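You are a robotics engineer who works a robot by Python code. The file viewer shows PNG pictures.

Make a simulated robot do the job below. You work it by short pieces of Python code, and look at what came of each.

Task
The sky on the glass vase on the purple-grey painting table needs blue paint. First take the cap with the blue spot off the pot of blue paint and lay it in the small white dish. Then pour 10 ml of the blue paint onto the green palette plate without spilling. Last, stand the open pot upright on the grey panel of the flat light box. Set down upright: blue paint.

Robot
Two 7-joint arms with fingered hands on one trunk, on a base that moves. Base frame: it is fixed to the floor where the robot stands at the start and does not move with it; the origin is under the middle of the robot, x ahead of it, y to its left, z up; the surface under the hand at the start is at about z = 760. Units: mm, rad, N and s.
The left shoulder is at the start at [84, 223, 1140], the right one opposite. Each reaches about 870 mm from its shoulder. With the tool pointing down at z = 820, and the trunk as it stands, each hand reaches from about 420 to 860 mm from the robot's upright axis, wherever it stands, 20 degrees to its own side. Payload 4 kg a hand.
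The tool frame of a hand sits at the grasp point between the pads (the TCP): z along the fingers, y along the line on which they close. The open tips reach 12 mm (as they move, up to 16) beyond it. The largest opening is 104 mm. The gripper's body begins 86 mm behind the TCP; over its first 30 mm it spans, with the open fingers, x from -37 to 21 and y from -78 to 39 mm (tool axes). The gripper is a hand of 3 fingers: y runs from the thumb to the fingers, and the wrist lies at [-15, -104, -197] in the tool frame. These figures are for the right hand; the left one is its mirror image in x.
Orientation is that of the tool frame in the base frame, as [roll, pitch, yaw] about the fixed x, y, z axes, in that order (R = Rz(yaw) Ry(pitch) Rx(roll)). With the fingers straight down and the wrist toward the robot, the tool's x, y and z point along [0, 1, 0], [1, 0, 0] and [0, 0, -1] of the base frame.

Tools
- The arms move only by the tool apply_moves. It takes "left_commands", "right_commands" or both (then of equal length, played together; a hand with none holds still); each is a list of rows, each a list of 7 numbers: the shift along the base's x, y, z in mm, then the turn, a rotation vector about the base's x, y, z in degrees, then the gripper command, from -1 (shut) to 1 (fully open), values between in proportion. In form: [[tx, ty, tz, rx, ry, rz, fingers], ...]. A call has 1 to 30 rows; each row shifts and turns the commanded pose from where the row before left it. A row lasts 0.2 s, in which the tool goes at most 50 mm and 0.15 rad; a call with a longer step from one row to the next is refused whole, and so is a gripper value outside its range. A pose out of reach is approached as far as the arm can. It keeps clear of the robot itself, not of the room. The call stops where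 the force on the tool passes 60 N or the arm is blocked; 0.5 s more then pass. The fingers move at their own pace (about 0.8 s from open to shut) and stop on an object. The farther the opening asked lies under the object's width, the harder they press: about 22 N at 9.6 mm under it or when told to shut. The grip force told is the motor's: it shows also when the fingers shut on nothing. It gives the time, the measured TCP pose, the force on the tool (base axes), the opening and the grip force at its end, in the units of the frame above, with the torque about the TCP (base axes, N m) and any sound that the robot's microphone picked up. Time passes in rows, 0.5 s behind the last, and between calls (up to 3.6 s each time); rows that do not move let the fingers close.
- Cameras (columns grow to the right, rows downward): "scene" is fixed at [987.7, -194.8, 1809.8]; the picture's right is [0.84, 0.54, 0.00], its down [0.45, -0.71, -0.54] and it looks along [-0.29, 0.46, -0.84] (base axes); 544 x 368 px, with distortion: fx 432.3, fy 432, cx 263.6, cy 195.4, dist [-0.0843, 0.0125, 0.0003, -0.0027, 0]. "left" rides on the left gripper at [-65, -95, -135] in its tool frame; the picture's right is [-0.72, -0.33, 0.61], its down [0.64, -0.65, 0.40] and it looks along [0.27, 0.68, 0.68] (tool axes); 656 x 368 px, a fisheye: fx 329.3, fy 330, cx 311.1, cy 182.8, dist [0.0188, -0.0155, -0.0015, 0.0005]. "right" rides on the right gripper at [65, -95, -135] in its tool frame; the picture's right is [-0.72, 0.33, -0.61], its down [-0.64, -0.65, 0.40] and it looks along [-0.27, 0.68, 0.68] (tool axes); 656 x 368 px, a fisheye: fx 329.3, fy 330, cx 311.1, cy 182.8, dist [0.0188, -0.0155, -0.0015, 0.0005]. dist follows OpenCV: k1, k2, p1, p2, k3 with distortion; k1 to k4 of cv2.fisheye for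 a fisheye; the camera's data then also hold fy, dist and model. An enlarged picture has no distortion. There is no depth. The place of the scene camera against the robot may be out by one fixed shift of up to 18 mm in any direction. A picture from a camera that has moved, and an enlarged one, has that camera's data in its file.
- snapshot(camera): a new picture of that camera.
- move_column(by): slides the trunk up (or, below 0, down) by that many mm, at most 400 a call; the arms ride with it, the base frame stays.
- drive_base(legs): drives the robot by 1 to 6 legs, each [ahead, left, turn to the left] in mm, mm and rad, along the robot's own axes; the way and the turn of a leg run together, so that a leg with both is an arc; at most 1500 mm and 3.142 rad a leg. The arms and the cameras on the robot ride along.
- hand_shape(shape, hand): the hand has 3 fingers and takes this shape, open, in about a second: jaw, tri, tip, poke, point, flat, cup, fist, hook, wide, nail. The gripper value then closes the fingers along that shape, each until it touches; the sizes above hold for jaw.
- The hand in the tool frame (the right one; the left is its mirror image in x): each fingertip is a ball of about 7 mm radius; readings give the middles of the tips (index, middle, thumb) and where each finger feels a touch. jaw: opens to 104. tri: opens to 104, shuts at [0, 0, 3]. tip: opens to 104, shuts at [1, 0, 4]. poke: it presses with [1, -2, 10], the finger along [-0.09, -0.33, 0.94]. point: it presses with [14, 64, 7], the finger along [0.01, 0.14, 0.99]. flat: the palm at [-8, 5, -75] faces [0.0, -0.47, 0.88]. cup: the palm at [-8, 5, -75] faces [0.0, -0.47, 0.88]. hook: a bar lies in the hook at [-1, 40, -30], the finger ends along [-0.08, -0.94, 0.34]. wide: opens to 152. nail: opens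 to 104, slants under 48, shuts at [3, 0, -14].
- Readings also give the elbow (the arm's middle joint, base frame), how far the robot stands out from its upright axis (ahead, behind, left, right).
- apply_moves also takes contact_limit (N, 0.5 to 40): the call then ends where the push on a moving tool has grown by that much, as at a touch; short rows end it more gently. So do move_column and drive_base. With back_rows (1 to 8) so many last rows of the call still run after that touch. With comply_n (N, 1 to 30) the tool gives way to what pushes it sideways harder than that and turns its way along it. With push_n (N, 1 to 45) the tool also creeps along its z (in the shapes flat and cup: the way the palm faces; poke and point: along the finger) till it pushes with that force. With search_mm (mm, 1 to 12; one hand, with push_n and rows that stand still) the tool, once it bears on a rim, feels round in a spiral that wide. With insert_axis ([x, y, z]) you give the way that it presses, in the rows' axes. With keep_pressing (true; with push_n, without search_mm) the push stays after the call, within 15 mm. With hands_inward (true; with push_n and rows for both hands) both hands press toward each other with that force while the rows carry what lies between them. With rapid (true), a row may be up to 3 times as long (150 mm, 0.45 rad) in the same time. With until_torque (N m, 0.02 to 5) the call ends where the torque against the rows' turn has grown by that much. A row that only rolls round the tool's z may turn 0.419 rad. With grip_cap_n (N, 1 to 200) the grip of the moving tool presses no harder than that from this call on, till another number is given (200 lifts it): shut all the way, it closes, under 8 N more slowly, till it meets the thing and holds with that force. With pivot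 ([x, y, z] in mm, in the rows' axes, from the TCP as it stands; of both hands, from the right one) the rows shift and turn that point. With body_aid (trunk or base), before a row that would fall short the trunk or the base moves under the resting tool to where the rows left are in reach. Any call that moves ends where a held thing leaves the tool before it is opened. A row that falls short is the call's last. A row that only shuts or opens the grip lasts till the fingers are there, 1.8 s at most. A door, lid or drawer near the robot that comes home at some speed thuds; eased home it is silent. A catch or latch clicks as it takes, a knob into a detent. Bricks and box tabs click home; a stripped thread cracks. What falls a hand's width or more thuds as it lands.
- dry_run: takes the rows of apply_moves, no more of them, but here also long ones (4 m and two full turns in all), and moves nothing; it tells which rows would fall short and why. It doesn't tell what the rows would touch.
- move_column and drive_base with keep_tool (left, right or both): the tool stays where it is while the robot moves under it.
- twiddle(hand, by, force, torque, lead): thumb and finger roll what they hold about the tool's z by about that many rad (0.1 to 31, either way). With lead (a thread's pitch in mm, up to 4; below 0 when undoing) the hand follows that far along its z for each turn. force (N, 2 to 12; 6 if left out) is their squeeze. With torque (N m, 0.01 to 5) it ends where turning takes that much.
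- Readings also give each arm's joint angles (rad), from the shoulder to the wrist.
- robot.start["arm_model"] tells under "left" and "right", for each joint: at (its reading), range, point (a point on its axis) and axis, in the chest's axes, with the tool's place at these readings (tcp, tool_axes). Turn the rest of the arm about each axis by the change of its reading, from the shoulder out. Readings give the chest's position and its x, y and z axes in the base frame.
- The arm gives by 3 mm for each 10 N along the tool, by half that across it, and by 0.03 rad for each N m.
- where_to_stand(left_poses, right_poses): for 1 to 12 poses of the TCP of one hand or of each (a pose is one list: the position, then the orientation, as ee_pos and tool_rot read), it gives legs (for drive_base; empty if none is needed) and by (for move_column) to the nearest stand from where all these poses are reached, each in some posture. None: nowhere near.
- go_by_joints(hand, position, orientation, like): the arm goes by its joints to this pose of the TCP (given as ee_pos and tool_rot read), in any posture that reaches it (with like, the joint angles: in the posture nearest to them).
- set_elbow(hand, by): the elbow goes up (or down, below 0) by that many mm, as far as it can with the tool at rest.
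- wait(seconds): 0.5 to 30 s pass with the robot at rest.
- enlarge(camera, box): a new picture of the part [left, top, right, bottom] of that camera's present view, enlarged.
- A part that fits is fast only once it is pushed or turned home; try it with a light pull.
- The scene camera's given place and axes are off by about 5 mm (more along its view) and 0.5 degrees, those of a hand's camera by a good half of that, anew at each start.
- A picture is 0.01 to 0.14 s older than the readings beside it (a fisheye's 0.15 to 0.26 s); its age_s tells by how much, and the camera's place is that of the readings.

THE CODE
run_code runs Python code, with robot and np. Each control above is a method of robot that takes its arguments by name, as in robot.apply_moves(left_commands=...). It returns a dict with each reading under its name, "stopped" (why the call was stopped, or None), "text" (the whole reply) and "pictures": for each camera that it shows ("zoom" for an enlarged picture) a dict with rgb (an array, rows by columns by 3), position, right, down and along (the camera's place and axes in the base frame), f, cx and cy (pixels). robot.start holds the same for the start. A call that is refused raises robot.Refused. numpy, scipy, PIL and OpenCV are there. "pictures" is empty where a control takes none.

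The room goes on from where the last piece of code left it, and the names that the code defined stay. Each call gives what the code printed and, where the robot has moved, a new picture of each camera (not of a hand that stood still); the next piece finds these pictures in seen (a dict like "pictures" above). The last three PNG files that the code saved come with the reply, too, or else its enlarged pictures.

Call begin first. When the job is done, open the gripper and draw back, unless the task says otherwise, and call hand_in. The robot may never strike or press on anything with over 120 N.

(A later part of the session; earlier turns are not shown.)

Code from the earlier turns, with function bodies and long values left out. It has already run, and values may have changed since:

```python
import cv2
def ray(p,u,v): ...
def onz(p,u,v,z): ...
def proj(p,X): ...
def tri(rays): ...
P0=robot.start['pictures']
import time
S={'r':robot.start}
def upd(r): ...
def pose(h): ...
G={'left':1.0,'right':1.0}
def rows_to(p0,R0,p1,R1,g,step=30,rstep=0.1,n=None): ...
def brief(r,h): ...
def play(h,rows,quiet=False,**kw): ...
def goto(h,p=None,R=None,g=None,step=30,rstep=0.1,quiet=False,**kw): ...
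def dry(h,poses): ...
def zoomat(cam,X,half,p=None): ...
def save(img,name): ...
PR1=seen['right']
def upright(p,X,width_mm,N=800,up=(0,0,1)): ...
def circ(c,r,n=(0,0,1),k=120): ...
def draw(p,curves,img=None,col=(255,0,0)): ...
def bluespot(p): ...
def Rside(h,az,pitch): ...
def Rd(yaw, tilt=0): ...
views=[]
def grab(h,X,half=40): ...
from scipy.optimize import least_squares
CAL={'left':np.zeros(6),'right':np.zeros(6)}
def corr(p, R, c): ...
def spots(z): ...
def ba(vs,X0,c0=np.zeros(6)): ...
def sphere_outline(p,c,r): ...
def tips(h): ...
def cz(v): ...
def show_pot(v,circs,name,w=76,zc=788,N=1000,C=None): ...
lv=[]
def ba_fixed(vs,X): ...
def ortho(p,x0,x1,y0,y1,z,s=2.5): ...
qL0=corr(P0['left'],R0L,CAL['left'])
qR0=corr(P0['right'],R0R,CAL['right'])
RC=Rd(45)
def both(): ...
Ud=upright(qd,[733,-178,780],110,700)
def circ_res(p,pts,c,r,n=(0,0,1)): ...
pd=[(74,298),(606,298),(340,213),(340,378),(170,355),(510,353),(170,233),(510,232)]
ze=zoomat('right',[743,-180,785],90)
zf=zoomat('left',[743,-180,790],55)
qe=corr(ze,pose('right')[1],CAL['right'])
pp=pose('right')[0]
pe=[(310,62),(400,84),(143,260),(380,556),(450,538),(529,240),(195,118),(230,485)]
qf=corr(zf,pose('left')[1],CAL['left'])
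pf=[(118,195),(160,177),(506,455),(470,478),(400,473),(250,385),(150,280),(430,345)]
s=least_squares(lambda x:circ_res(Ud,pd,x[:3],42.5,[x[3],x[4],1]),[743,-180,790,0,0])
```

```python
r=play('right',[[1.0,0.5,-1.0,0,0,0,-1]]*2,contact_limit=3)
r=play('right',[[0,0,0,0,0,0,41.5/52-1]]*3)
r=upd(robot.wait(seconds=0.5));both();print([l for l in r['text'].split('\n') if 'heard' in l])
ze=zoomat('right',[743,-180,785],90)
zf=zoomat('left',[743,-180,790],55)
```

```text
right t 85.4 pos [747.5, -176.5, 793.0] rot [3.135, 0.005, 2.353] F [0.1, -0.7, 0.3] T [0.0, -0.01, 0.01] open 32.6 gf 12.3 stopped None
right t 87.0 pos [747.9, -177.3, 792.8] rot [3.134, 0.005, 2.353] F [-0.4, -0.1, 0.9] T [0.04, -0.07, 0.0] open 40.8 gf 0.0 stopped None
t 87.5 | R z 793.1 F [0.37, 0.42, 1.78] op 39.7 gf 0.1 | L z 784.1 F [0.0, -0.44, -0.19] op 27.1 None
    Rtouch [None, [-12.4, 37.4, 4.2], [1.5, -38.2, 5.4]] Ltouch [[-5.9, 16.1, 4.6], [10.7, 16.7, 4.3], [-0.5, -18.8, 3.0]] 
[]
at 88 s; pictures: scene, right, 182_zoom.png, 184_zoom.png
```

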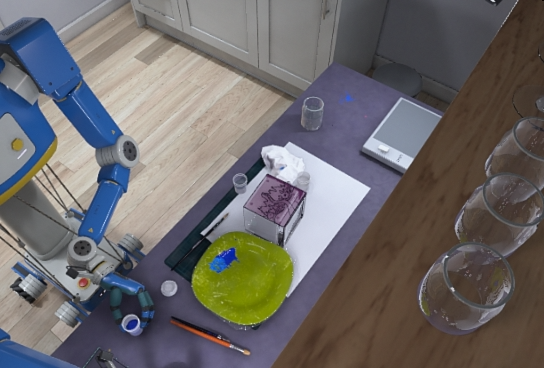

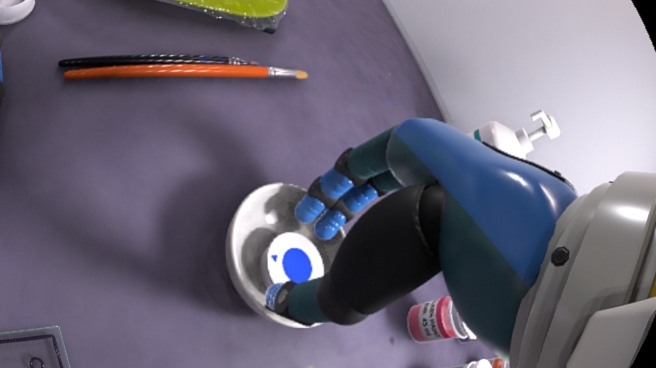

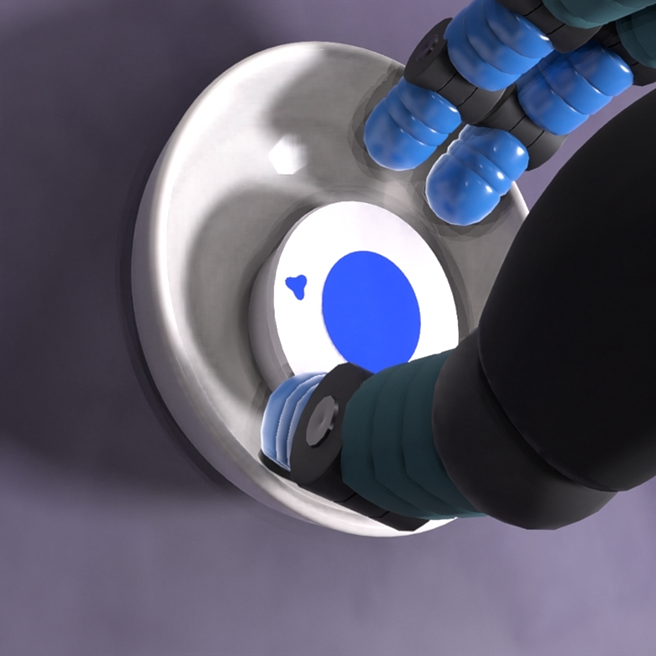

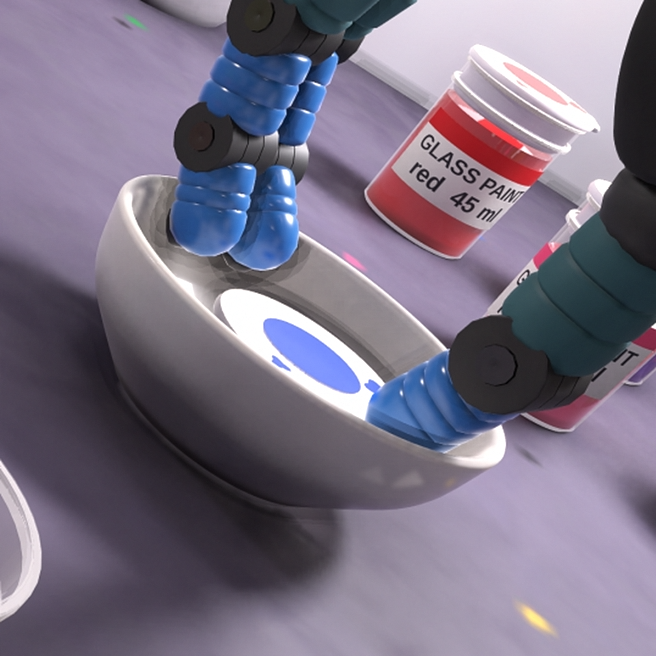

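```python
g=G['right']
r=play('right',[[0,0,2,0,0,0,g]]*6+[[0,0,0,0,0,0,g]]*2,quiet=True);both()
r=play('right',[[0,0,10,0,0,0,g]]*6)
zf=zoomat('left',[743,-180,790],55)
ze=zoomat('right',[746,-178,780],60)
```

```text
t 89.4 | R z 805.6 F [0.27, -0.14, 0.33] op 40.2 gf 0.0 | L z 783.9 F [-0.11, -0.09, -0.04] op 27.1 None
    Rtouch None Ltouch [[-5.4, 15.2, 4.2], [10.8, 16.1, 4.5], [-0.1, -19.4, 2.7]] 
right t 91.1 pos [747.6, -176.3, 865.8] rot [3.134, 0.002, 2.352] F [0.5, 0.2, 0.8] T [0.0, -0.02, 0.02] open 40.7 gf 0.1 stopped None
at 91 s; pictures: scene, right, 189_zoom.png, 191_zoom.png
```

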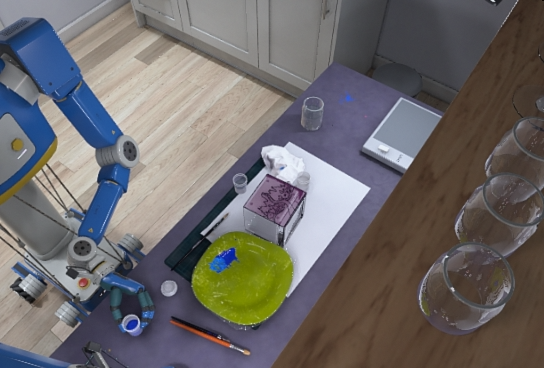

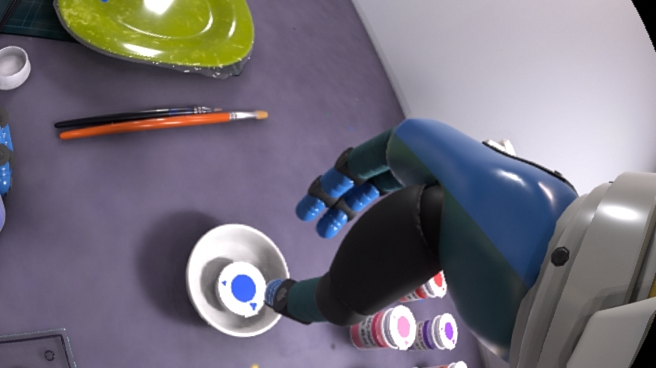

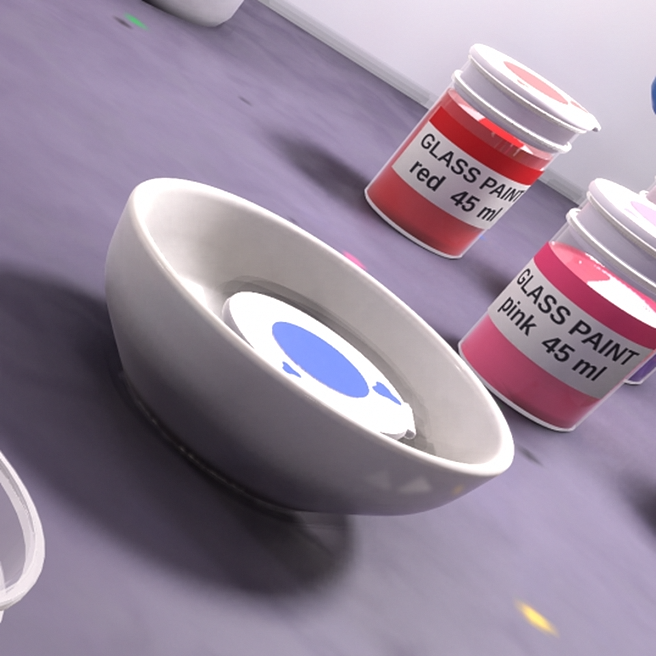

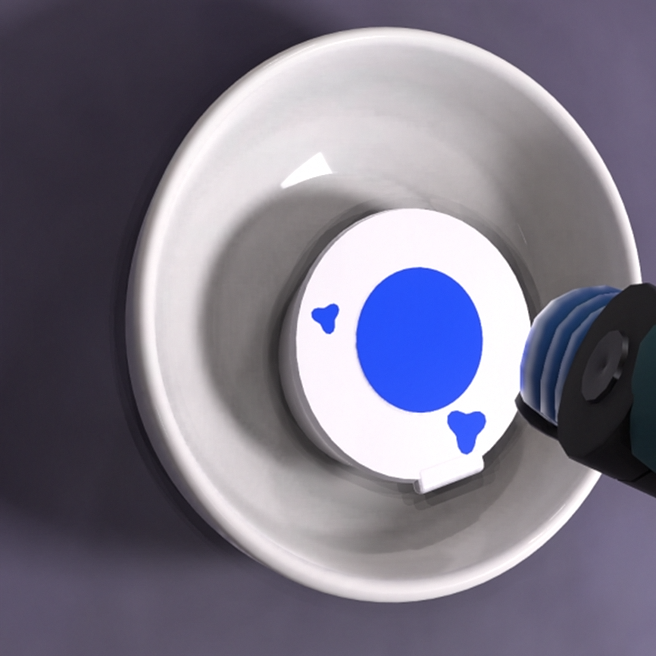

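```python
goto('right',[700,-260,950],RC,g=0.0)
r=play('left',[[0,0,3,0,0,0,-1]]*3+[[0,0,10,0,0,0,-1]]*10)
RM=Rside('left',-80,22);PM=np.array([600,60,930.])
dry('left',[(PM,RM)])
RO=Rd(80,45)
def cam_pose(h,camp,R): return np.array(camp,float)-R.apply([65 if h=='right' else -65,-95,-135])
PO=cam_pose('right',PM+[20,-270,15],RO);print(PO, RO.apply([-0.27,0.68,0.68]))
dry('right',[(PO,RO)])
```

```text
right t 92.6 pos [700.2, -259.8, 948.8] rot [-3.138, -0.006, 2.359] F [0.0, 0.8, -0.6] T [0.02, 0.05, 0.01] open 50.5 gf 0.0 stopped None
left t 95.6 pos [565.5, -110.2, 891.5] rot [3.141, 1.188, 2.354] F [0.1, -0.6, -0.3] T [0.01, 0.01, -0.01] open 27.1 gf 21.4 stopped None
every row is in reach
left fingertips at the last pose, as now bent (base frame): [[621.0, 58.0, 936.0], [620.0, 64.0, 920.0], [577.0, 53.0, 930.0]]
[712.25 -61.12 916.72] [0.43 0.9  0.  ]
every row is in reach
right fingertips at the last pose, as now bent (base frame): [[711.0, -34.0, 938.0], [728.0, -38.0, 938.0], [708.0, -83.0, 891.0]]
at 96 s; pictures: scene, right, left
```

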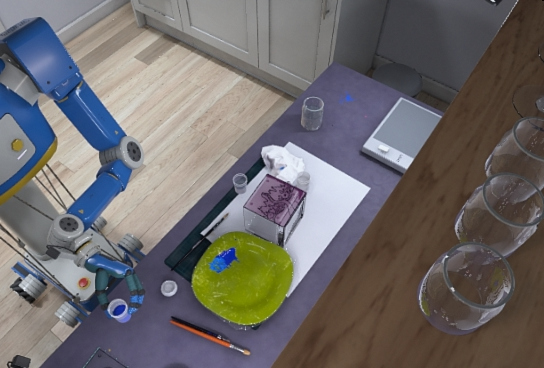

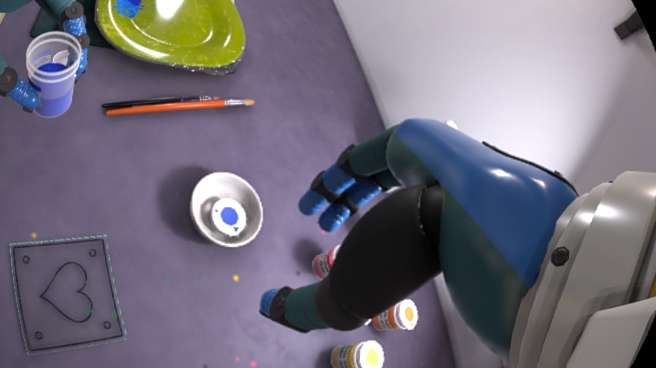

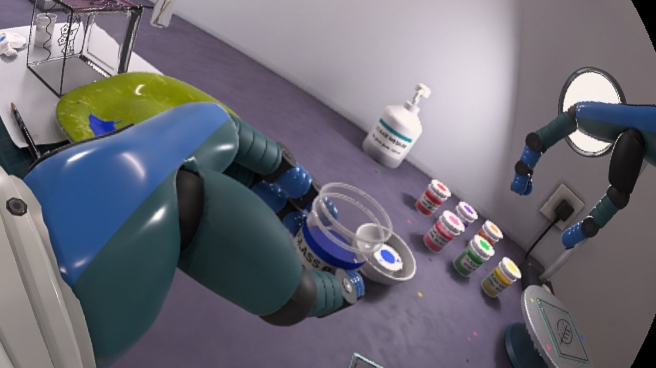

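```python
print('lamp',tri([ray(qR0,481,92),ray(corr(PR1,views[1]['R'],CAL['right']),546,50),ray(corr(lv[3]['full'],lv[3]['R'],CAL['left']),606,113)]))
print('vase top corner',tri([ray(qL0,379,222),ray(P0['scene'],243,206)]),tri([ray(qL0,333,156),ray(P0['scene'],284,228)]),tri([ray(qL0,379,222),ray(P0['scene'],243,206),ray(corr(lv[2]['full'],lv[2]['R'],CAL['left']),76,72)]))
goto('left',PM,RM,step=15,rstep=0.06)
goto('right',PO+[0,-40,20],RO)
goto('right',PO,RO,step=15)
r=upd(robot.wait(seconds=2))
def look_pot(half=45):
    pL,RLn=pose('left');pR,RRn=pose('right')
    zr=zoomat('right',pL+[0,0,2],half)
    zl=zoomat('left',pL+RLn.apply([-8,0,-2]),70)
    return dict(qr=corr(zr,RRn,CAL['right']),ql=corr(zl,RLn,CAL['left']),pL=pL,RL=RLn)
M0=look_pot(50)
U0=upright(M0['qr'],M0['pL']+[0,0,2],76,1000);save(U0['rgb'],'u.png');save(M0['ql']['rgb'],'l.png')
```

```text
lamp (array([ 990.89, -378.31, 1083.87]), [np.float64(2.158901307096359), np.float64(1.0511770191994128), np.float64(2.8812266430439237)])
vase top corner (array([640.14, 260.58, 881.37]), [np.float64(4.659998356927588), np.float64(4.659998356927445)]) (array([759.79, 266.54, 882.16]), [np.float64(9.033433457754336), np.float64(9.033433457754326)]) (array([620.98, 262.32, 903.71]), [np.float64(6.911807831149525), np.float64(28.196658187366747), np.float64(32.98543853269099)])
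left t 98.8 pos [601.2, 60.3, 931.6] rot [-3.137, 1.187, 1.746] F [0.2, 0.5, -0.5] T [-0.02, 0.01, 0.01] open 27.1 gf 21.5 stopped None
right t 101.8 pos [710.7, -103.9, 935.8] rot [2.354, 0.003, 2.958] F [-0.4, 0.6, 0.0] T [0.02, 0.0, -0.01] open 50.5 gf 0.1 stopped None
right t 103.1 pos [712.7, -59.9, 917.4] rot [2.353, 0.001, 2.967] F [0.9, 0.3, -0.1] T [0.02, -0.03, 0.03] open 50.5 gf 0.1 stopped None
at 105 s; pictures: scene, right, left, u.png, l.png
```

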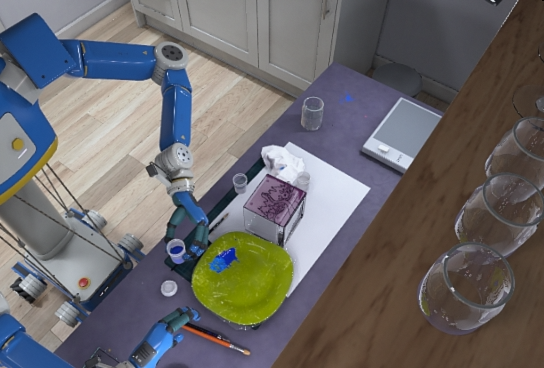

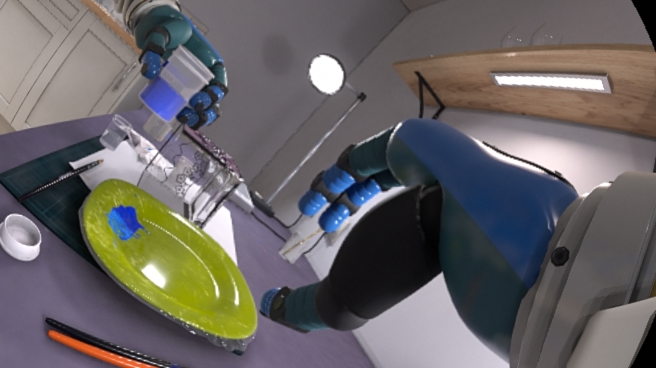

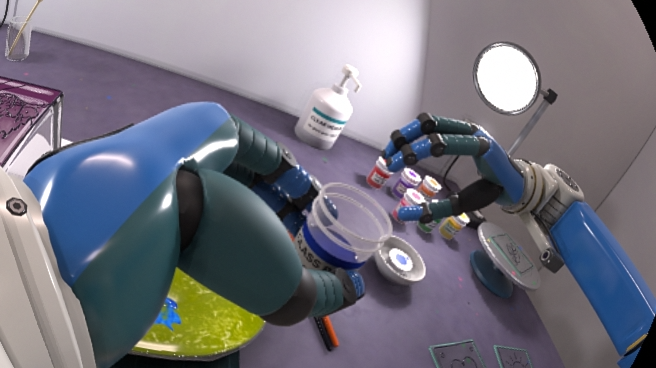

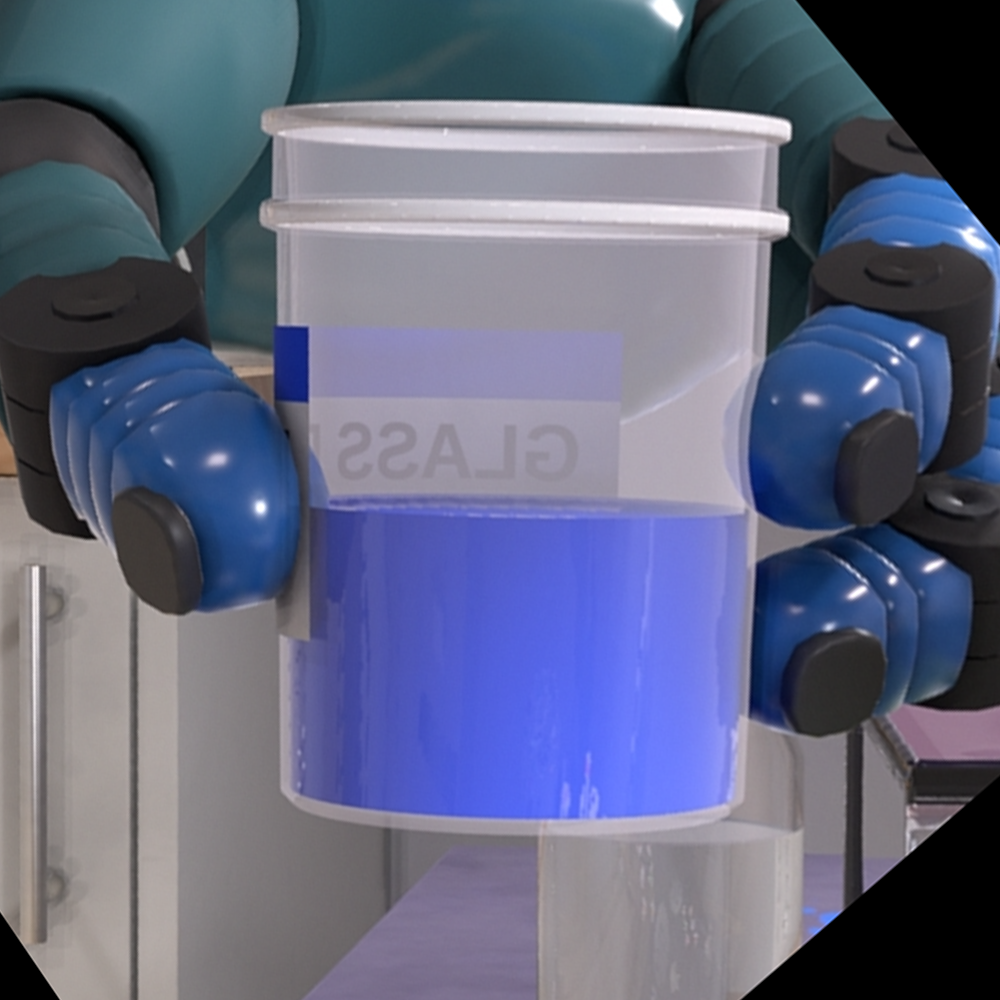

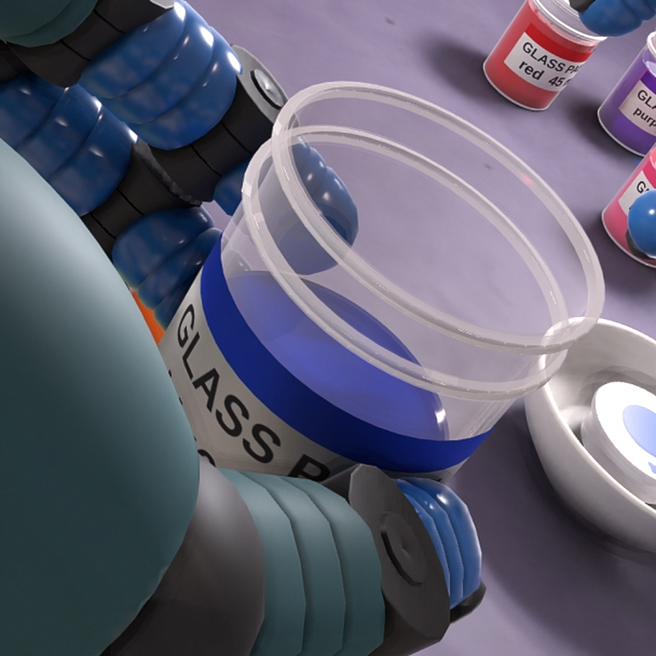

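```python
ql=M0['ql'];pL=M0['pL'];RLn=M0['RL']
rim_l=[(345,81),(272,133),(604,292),(550,354),(450,113),(550,195),(350,255),(450,328)]
col_l=[(243,185),(500,399),(330,305),(420,372)]
def potres(x):
    c=x[:3];n=np.array([x[3],x[4],1]);n/=np.linalg.norm(n)
    return np.r_[circ_res(ql,rim_l,c,20.0,n)]
s=least_squares(potres,np.r_[pL+[0,0,28],0,0]);print(s.x,s.fun,s.x[:3]-pL)
save(draw(ql,[circ(s.x[:3],20,[s.x[3],s.x[4],1]),circ(s.x[:3]-7.3*np.array([s.x[3],s.x[4],1]),20,[s.x[3],s.x[4],1])]),'l.png')
print('rim centre by both',tri([ray(U0,527,123),ray(ql,*proj(ql,s.x[:3])[0])]))
print('dist cam-TCP',np.linalg.norm(U0['position']-pL))
r0,k,H=16.8,0.0227,51.5
def Vtilt(th,head=0):
    th=np.radians(th);h=np.linspace(0,H,1200);r=r0+k*h;R=r0+k*H
    # fluid where  h*cos - x*sin <= H*cos - R*sin + head
    x0=np.clip(((h-H)*np.cos(th)+R*np.sin(th)-head)/np.sin(th)/r,-1,1)
    return np.trapezoid(r*r*(np.arccos(x0)-x0*np.sqrt(1-x0*x0)),h)/1000
def Vlev(h): r=r0+k*h;return np.pi*h*(r0*r0+r0*r+r*r)/3000
print(Vlev(22),Vlev(11.1))
for th in range(54,82,2): print(th,round(Vtilt(th),2),round(Vtilt(th,1),2),round(Vtilt(th,2),2))
```

```text
[597.96  60.49 960.4    0.03  -0.04] [-0.23  0.14 -0.09  0.06  0.25  0.   -0.23  0.07] [-3.54 -0.01 29.4 ]
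rim centre by both (array([602.43,  57.94, 959.7 ]), [np.float64(2.117531364389935), np.float64(2.1175313643898774)])
dist cam-TCP 275.9878396284808
20.092643846696276 9.990535677623164
54 24.96 26.58 28.18
56 23.2 24.9 26.57
58 21.32 23.06 24.8
60 19.4 21.14 22.91
62 17.51 19.23 20.99
64 15.65 17.33 19.07
66 13.84 15.48 17.19
68 12.1 13.69 15.36
70 10.43 11.97 13.58
72 8.84 10.31 11.87
74 7.33 8.74 10.24
76 5.92 7.25 8.68
78 4.6 5.84 7.2
80 3.39 4.54 5.82
at 105 s; pictures: l.png
```

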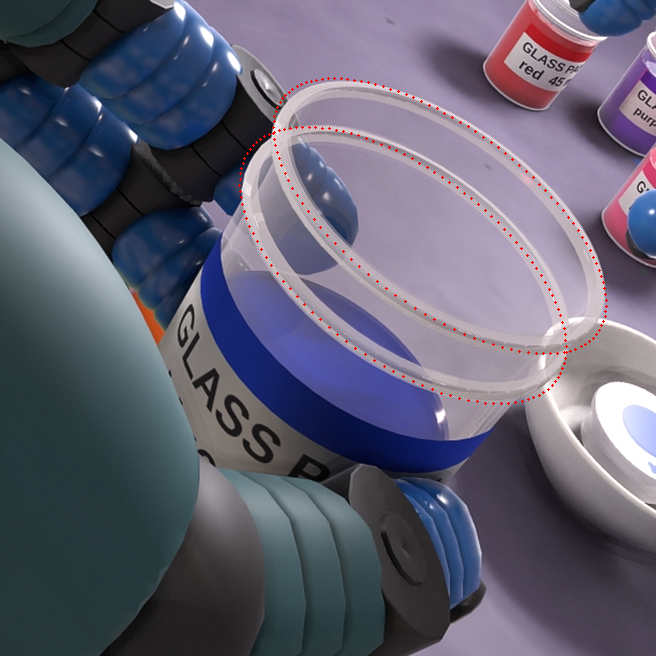

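```python
AZ=-60
hP=np.array([np.cos(np.radians(AZ)),np.sin(np.radians(AZ)),0]);yP=np.array([-hP[1],hP[0],0])
PP=np.array([718,130,0])-33*hP
def RT(th): return Rside('left',AZ,22+th)
def tilt():
    n=pose('left')[1].apply(Rside('left',0,22).inv().apply([0,0,1]))
    return np.degrees(np.arctan2(n@hP,n[2])),np.degrees(np.arcsin(n@yP))
dry('left',[(PP+[0,0,935],RT(0)),(PP+[0,0,935],RT(45)),(PP+[0,0,812],RT(45)),(PP+[0,0,812],RT(78))])
goto('left',PP+[0,0,935],RT(0),step=12,rstep=0.05)
r=upd(robot.wait(seconds=2))
M1=look_pot(40)
U1=upright(M1['qr'],M1['pL']+[0,0,2],76,1000);save(U1['rgb'],'u.png')
print(tilt(),r['left_elbow'],r['left_joint angles'])
```

```text
every row is in reach
left fingertips at the last pose, as now bent (base frame): [[721.0, 164.0, 808.0], [712.0, 178.0, 810.0], [680.0, 147.0, 809.0]]
left t 108.5 pos [701.1, 157.7, 934.4] rot [3.141, 1.186, 2.096] F [-0.5, 0.3, -1.0] T [-0.02, -0.02, -0.02] open 27.1 gf 22.0 stopped None
(np.float64(0.04722934643297645), np.float64(-0.012644564718230276)) [252.6, 455.0, 996.8] [0.614, 0.958, -0.703, 1.752, 0.332, -0.489, 2.161]
at 111 s; pictures: scene, left, u.png
```

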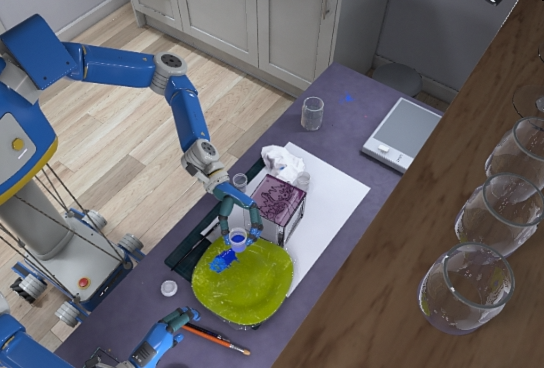

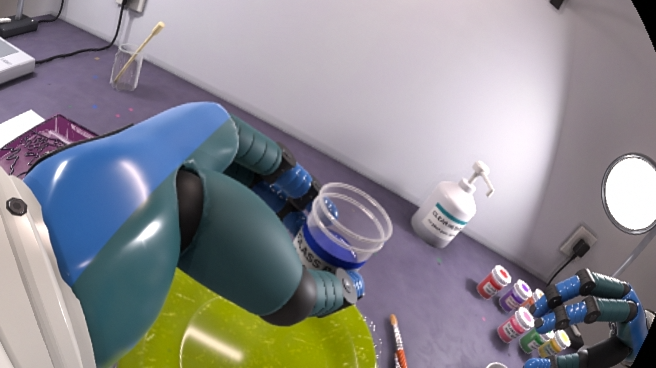

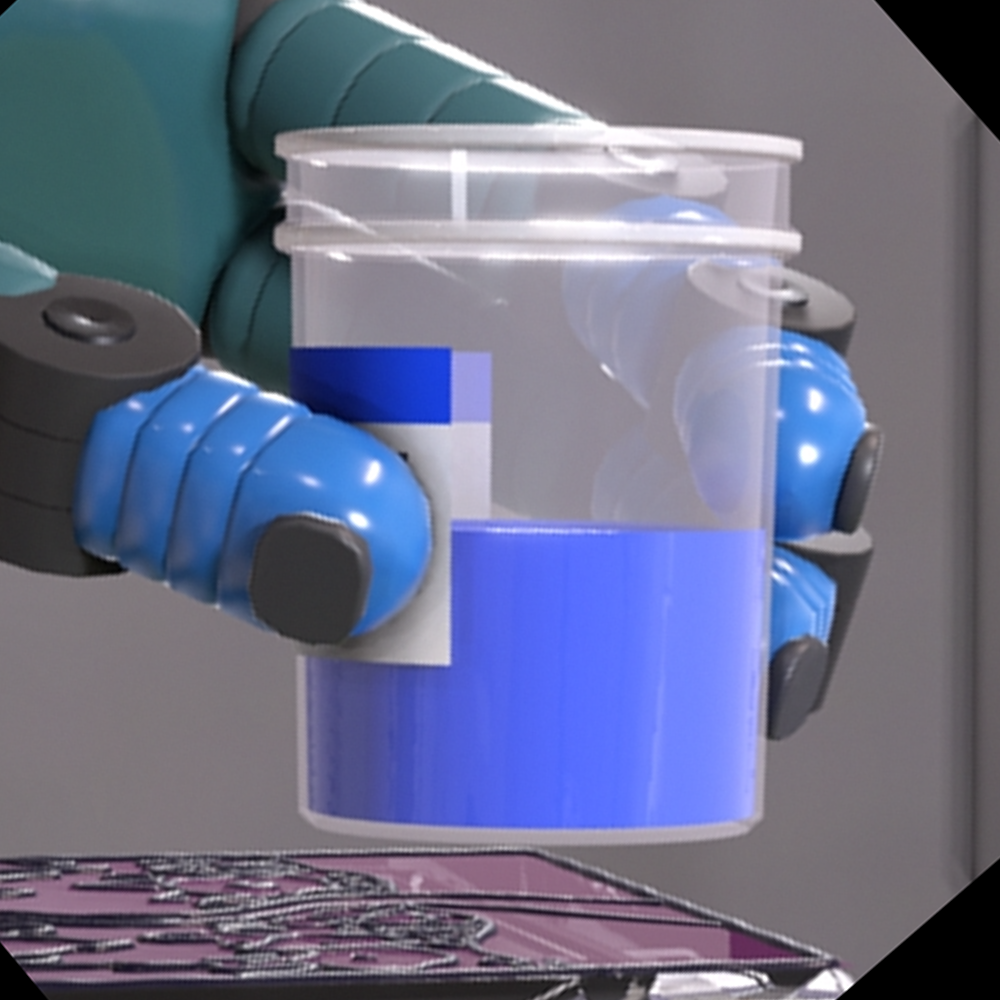

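```python
def tiltrows(d,per):
    n=int(np.ceil(abs(d)/per));return [[0,0,0]+list(yP*d/n)+[-1]]*n
r=play('left',tiltrows(45,2.5));print(tilt())
r=play('left',[[0,0,-10,0,0,0,-1]]*8,contact_limit=5)
r=upd(robot.wait(seconds=1));print(tilt(),r['left_elbow'],r['left_joint angles'])
z1=zoomat('right',[700,170,840],70)
z2=zoomat('scene',[690,190,860],50)
```

```text
left t 114.5 pos [699.9, 158.0, 935.3] rot [3.135, 0.402, 2.095] F [0.8, 0.3, -0.4] T [0.03, 0.06, -0.02] open 26.7 gf 22.6 stopped None
(np.float64(44.96758442043513), np.float64(-0.11700664389544031))
left t 118.2 pos [701.4, 159.4, 854.5] rot [3.132, 0.403, 2.093] F [-0.4, 0.1, 0.3] T [-0.01, -0.04, 0.02] open 26.7 gf 22.1 stopped None
(np.float64(44.910485164610385), np.float64(-0.262321273664977)) [334.7, 412.2, 1067.6] [1.045, 0.902, -1.122, 1.611, 0.658, -1.075, 1.754]
at 119 s; pictures: scene, left, 219_zoom.png, 221_zoom.png
```

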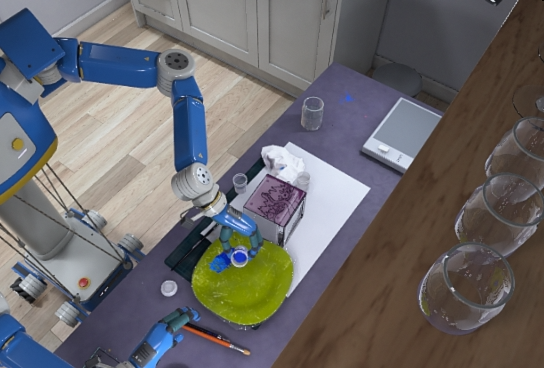

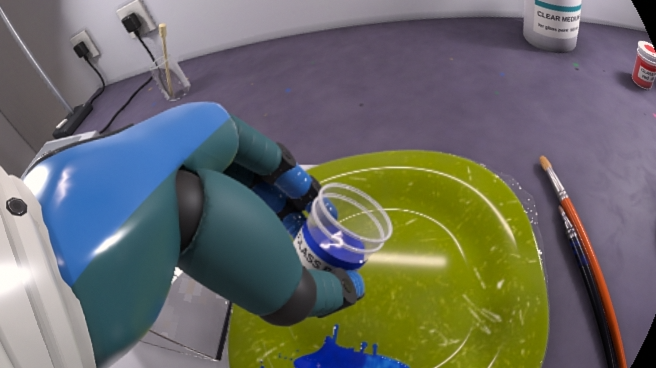

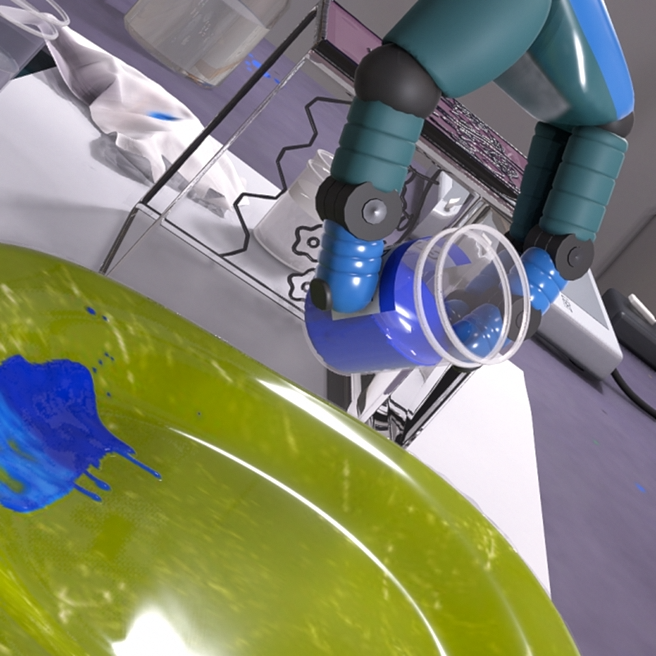

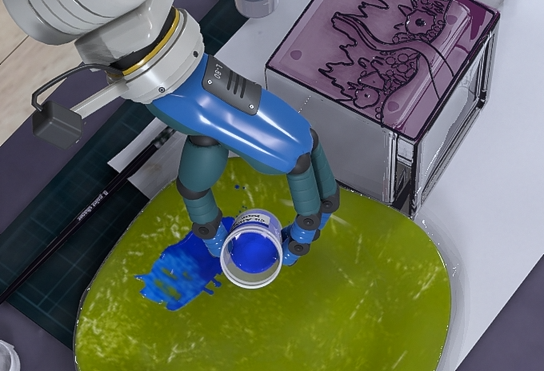

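```python
r=play('left',[[0,0,-6,0,0,0,-1]]*7,contact_limit=4)
r=play('left',tiltrows(12,1.5));
r=upd(robot.wait(seconds=1.5));print(tilt());brief(r,'left')
def pourpics():
    pL=pose('left')[0]
    a=zoomat('right',pL+22*hP+[0,0,-12],45)
    b=zoomat('left',pL+25*hP+[0,0,-10],70)
    return a,b
a,b=pourpics()
```

```text
left t 121.4 pos [700.8, 157.4, 813.2] rot [3.132, 0.403, 2.093] F [0.4, 0.5, -0.1] T [-0.04, -0.01, -0.03] open 26.7 gf 21.9 stopped None
left t 123.5 pos [700.4, 157.1, 813.5] rot [3.138, 0.19, 2.094] F [-0.1, 0.9, -0.7] T [0.0, -0.01, -0.02] open 26.7 gf 21.9 stopped None
(np.float64(57.1139117404226), np.float64(-0.09612038441189852))
left t 125.1 pos [700.4, 157.2, 813.5] rot [3.138, 0.19, 2.094] F [0.3, -0.3, -0.1] T [-0.05, -0.01, 0.0] open 26.7 gf 21.9 stopped None
at 125 s; pictures: scene, left, 227_zoom.png, 229_zoom.png
```

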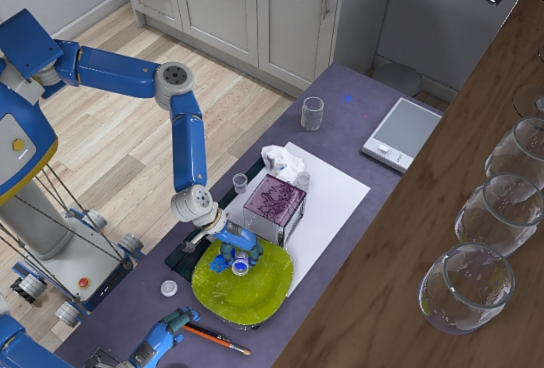

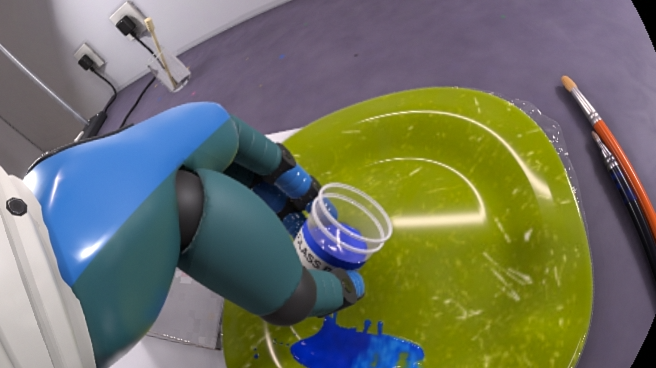

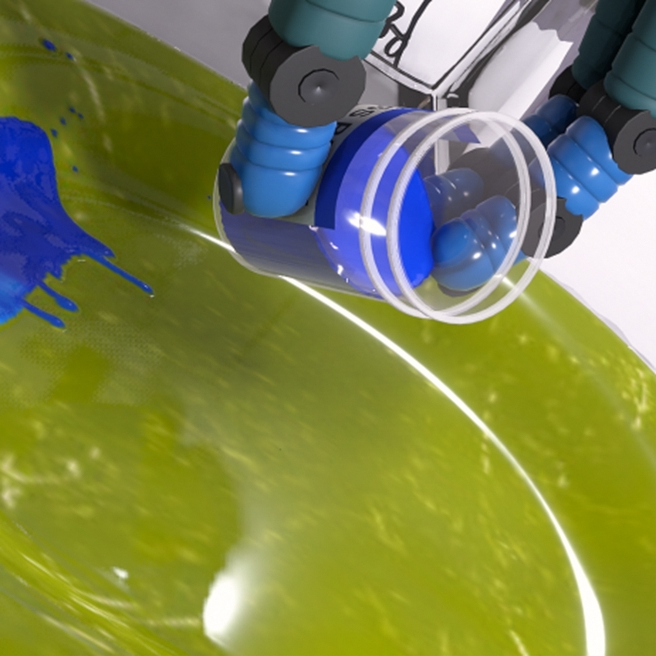

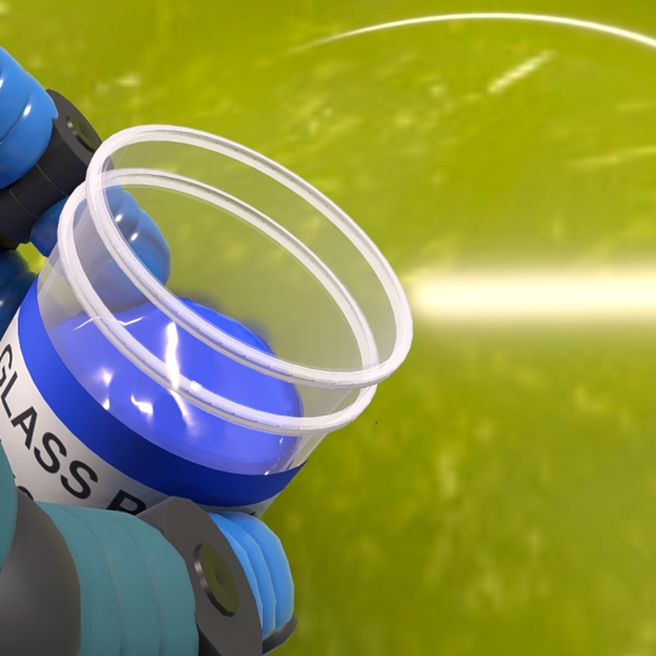

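```python
seq=[np.hstack([a['rgb'],b['rgb']])]
for w in (3,5):
    r=upd(robot.wait(seconds=w));a,b=pourpics();print(r['t'])
    seq.append(np.hstack([a['rgb'],b['rgb']]))
save(cv2.resize(np.vstack(seq),None,fx=0.7,fy=0.7,interpolation=cv2.INTER_AREA),'s.png')
```

```text
128.1
133.1
at 133 s; pictures: scene, s.png
```

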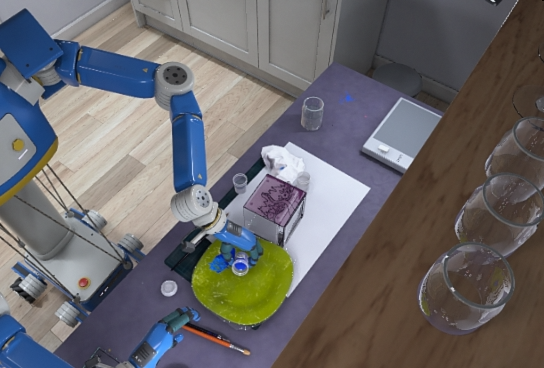

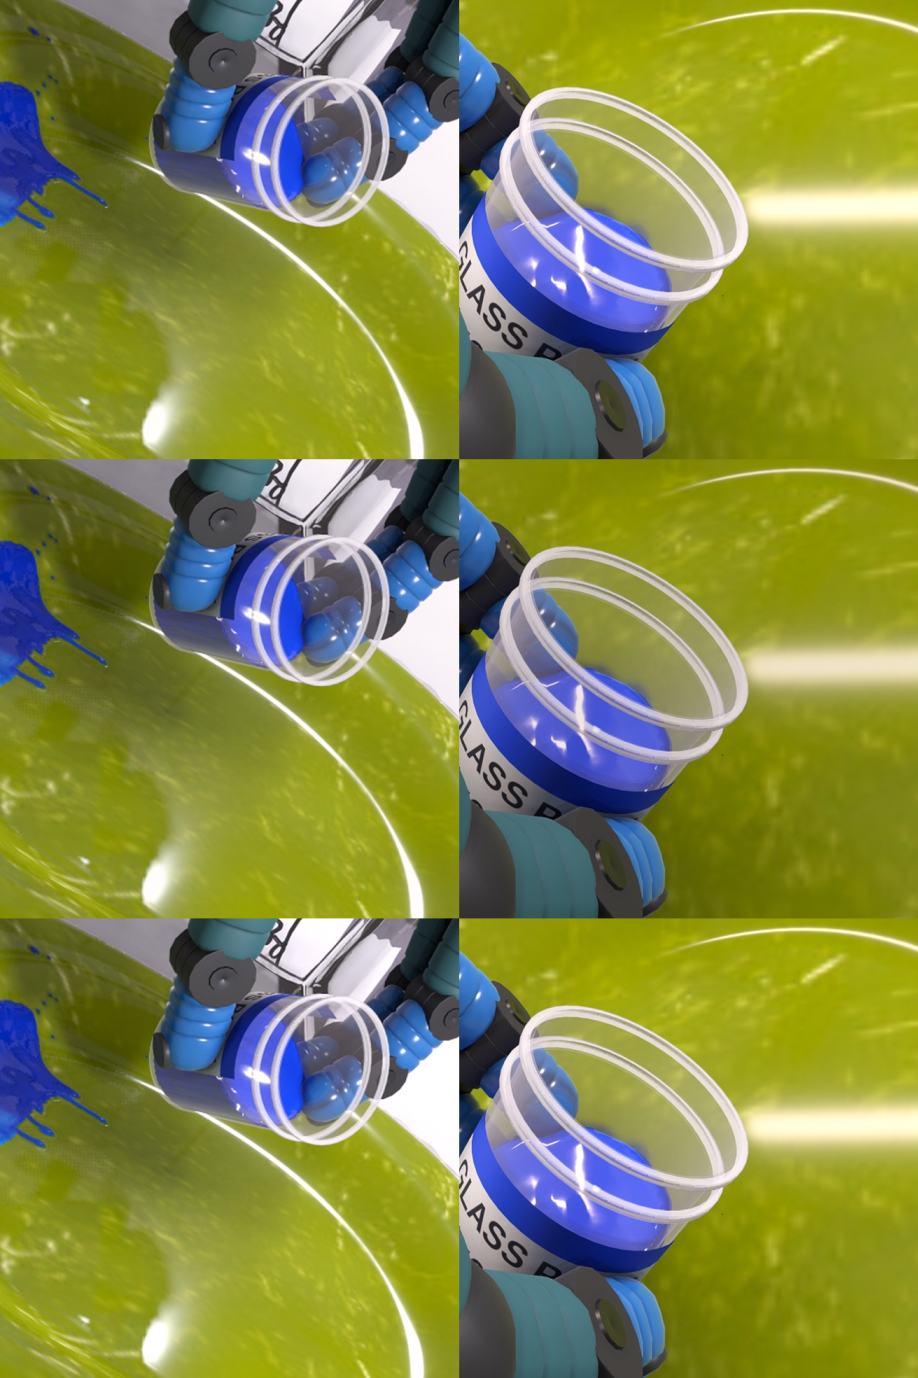

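```python
def RTa(az,th): return Rside('left',az,22+th)
def liptcp(az,th,lip=(718,130,808)):
    h=np.array([np.cos(np.radians(az)),np.sin(np.radians(az)),0]);t=np.radians(th);up=np.array([0,0,1.])
    return np.array(lip,float)-(28.5*(np.sin(t)*h+np.cos(t)*up)+19*(np.cos(t)*h-np.sin(t)*up))
for az in (-60,-80,-100):
    print('az',az)
    dry('left',[(liptcp(az,th),RTa(az,th)) for th in (57,70,80,90,100,110,120,130,140,150)])
print(S['r']['text'])
```

```text
az -60
left hand would fall short: row 7, 8, 9, 10 (row 7: the arm is stretched; short by 8.0 mm and 0.192 rad; no clear posture reaches the last pose from here; it does with the base 200.0 mm ahead and 0.0 to the left; with body_aid the robot looks for a place from which the rows are in reach)
left fingertips at the last pose, as now bent (base frame): [[735.0, 142.0, 835.0], [734.0, 144.0, 852.0], [697.0, 120.0, 841.0]]
az -80
left hand would fall short: row 9, 10 (row 9: the arm is stretched; short by 6.0 mm and 0.175 rad; the last pose is in reach with the trunk moved by -150.0 mm; with body_aid the robot looks for a place from which the rows are in reach)
left fingertips at the last pose, as now bent (base frame): [[738.0, 135.0, 835.0], [737.0, 138.0, 852.0], [694.0, 128.0, 841.0]]
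az -100
every row is in reach
left fingertips at the last pose, as now bent (base frame): [[738.0, 129.0, 835.0], [738.0, 131.0, 852.0], [695.0, 136.0, 841.0]]
t: 133.1
left_ee_pos: [700.4, 157.2, 813.5]
left_tool_rot: [3.138, 0.19, 2.094]
left_contact_force: [0.4, 0.2, -0.4]
left_mean force: [-0.08, 0.14, -0.24]
left_ft_torque: [0.0, -0.04, -0.04]
left_opening: 26.7
left_gripper_force: 22.0
left_shape: jaw
left_fingertips: [[-5.6, 19.8, 4.1], [11.2, 19.7, 4.7], [-0.3, -24.4, 2.4]]
left_touch: [[-6.0, 16.0, 4.0], [10.7, 15.0, 4.1], [0.6, -18.8, 3.3]]
left_joint angles: [1.11, 0.784, -1.218, 1.47, 0.674, -1.196, 1.66]
left_elbow: [358.6, 371.3, 1064.6]
right_ee_pos: [712.8, -60.9, 916.5]
right_tool_rot: [2.353, 0.001, 2.968]
right_contact_force: [-0.4, 0.1, 1.1]
right_mean force: [-0.02, 0.07, -0.03]
right_ft_torque: [0.01, -0.02, 0.01]
right_opening: 50.5
right_gripper_force: 0.1
right_shape: jaw
right_fingertips: [[6.5, 32.7, 4.1], [-10.5, 32.8, 4.9], [0.3, -33.6, 2.7]]
right_joint angles: [0.969, 0.374, -0.197, 0.677, 1.923, -1.326, -1.497]
right_elbow: [367.7, -286.5, 997.1]
trunk travel left (down, up): [-550.0, 390.0]
robot x, y, heading: [-0.8, 0.2, -0.001]
stands out: [746.0, 304.0, 445.0, 353.0]
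chest position: [3.6, 0.3, 1132.0]
chest axes: [[1.0, 0.0, -0.0034], [0.0, 1.0, -0.0001], [0.0034, 0.0001, 1.0]]
at 133 s; pictures: scene
```

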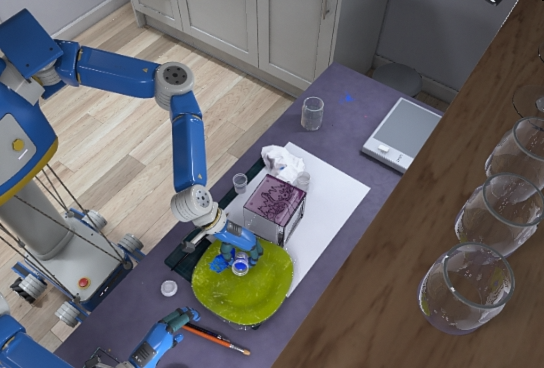

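```python
# pot frame in the left tool frame: e1 = pour direction, e2 = finger side, e3 = axis; origin = inner floor centre
Rp_t=Rside('left',0,22).inv()
o_t=Rp_t.apply([1.0,-0.5,28.7-51.5])
def potframe(pL=None,RLn=None):
    if pL is None: pL,RLn=pose('left')
    return pL+RLn.apply(o_t),RLn*Rp_t
def potring(o,Rp,h,slope=0,dr=0,k_=80):
    t=np.linspace(0,2*np.pi,k_);x=np.cos(t);y=np.sin(t)
    hh=h+17.3*x*np.tan(np.radians(slope));r=r0+k*hh+dr
    return o+Rp.apply(np.stack([r*x,r*y,hh],1))
def align(q,ref,uv):
    # shift the principal point so that ref falls on uv
    q=dict(q);d=np.array(uv)-proj(q,ref)[0];q['cx']+=d[0];q['cy']+=d[1];return q
o,Rp=potframe()
qa=corr(a,pose('right')[1],CAL['right']);qb=corr(b,pose('left')[1],CAL['left'])
ims=[]
for q in (qa,qb):
    img=draw(q,[potring(o,Rp,51,dr=1.3),potring(o,Rp,0)])
    img=draw(q,[potring(o,Rp,22,20)],img,(255,255,0))
    img=draw(q,[potring(o,Rp,22,40)],img,(0,255,255))
    ims.append(img)
save(cv2.resize(np.hstack(ims),None,fx=1.4,fy=1.4,interpolation=cv2.INTER_CUBIC),'s.png')
```

```text
at 133 s; pictures: s.png
```

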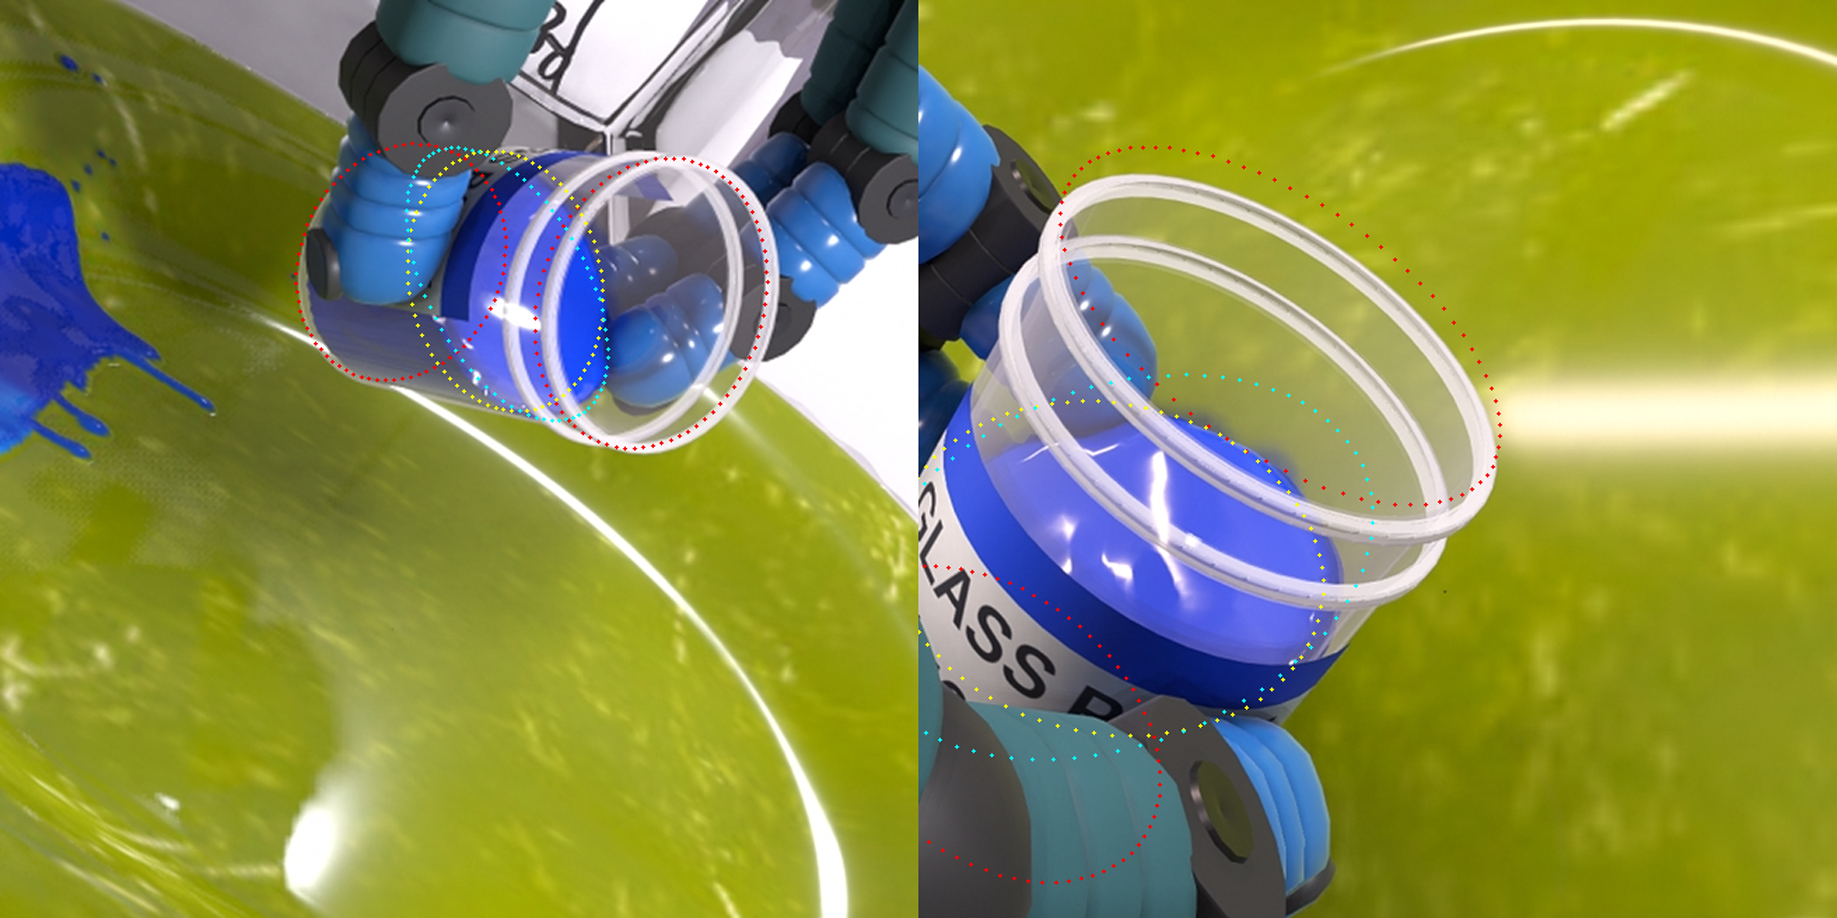

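```python
for az in (-120,-140,-160):
    print('az',az)
    dry('left',[(liptcp(-90,57,(718,130,830)),RTa(-90,57)),(liptcp(az,57,(718,130,830)),RTa(az,57))]+[(liptcp(az,th),RTa(az,th)) for th in (57,70,80,90,100,110,120,130,140,150,160)])
t0=time.time()
for i in range(3):
    r=upd(robot.wait(seconds=30));print(r['left_mean force'],r['right_mean force'],time.time()-t0)
a,b=pourpics()
```

```text
az -120
every row is in reach
left fingertips at the last pose, as now bent (base frame): [[733.0, 118.0, 835.0], [733.0, 117.0, 852.0], [695.0, 139.0, 841.0]]
az -140
left hand would fall short: row 3 (row 3: the arm is stretched; short by 3.0 mm and 0.0 rad; another posture of the arm reaches the last pose; with body_aid the robot looks for a place from which the rows are in reach)
left fingertips at the last pose, as now bent (base frame): [[728.0, 114.0, 835.0], [727.0, 113.0, 852.0], [699.0, 147.0, 841.0]]
az -160
left hand would fall short: row 2, 3, 4 (row 2: the arm is stretched; short by 10.0 mm and 0.314 rad; another posture of the arm reaches the last pose; with body_aid the robot looks for a place from which the rows are in reach)
left fingertips at the last pose, as now bent (base frame): [[721.0, 111.0, 835.0], [721.0, 111.0, 852.0], [705.0, 152.0, 841.0]]
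[0.03, -0.03, -0.3] [-0.05, -0.07, -0.01] 40.442978620529175
[-0.01, -0.02, -0.23] [-0.01, 0.03, 0.02] 92.24385023117065
[0.01, -0.01, -0.29] [-0.02, 0.01, 0.0] 153.83386969566345
at 223 s; pictures: scene, 253_zoom.png, 255_zoom.png
```

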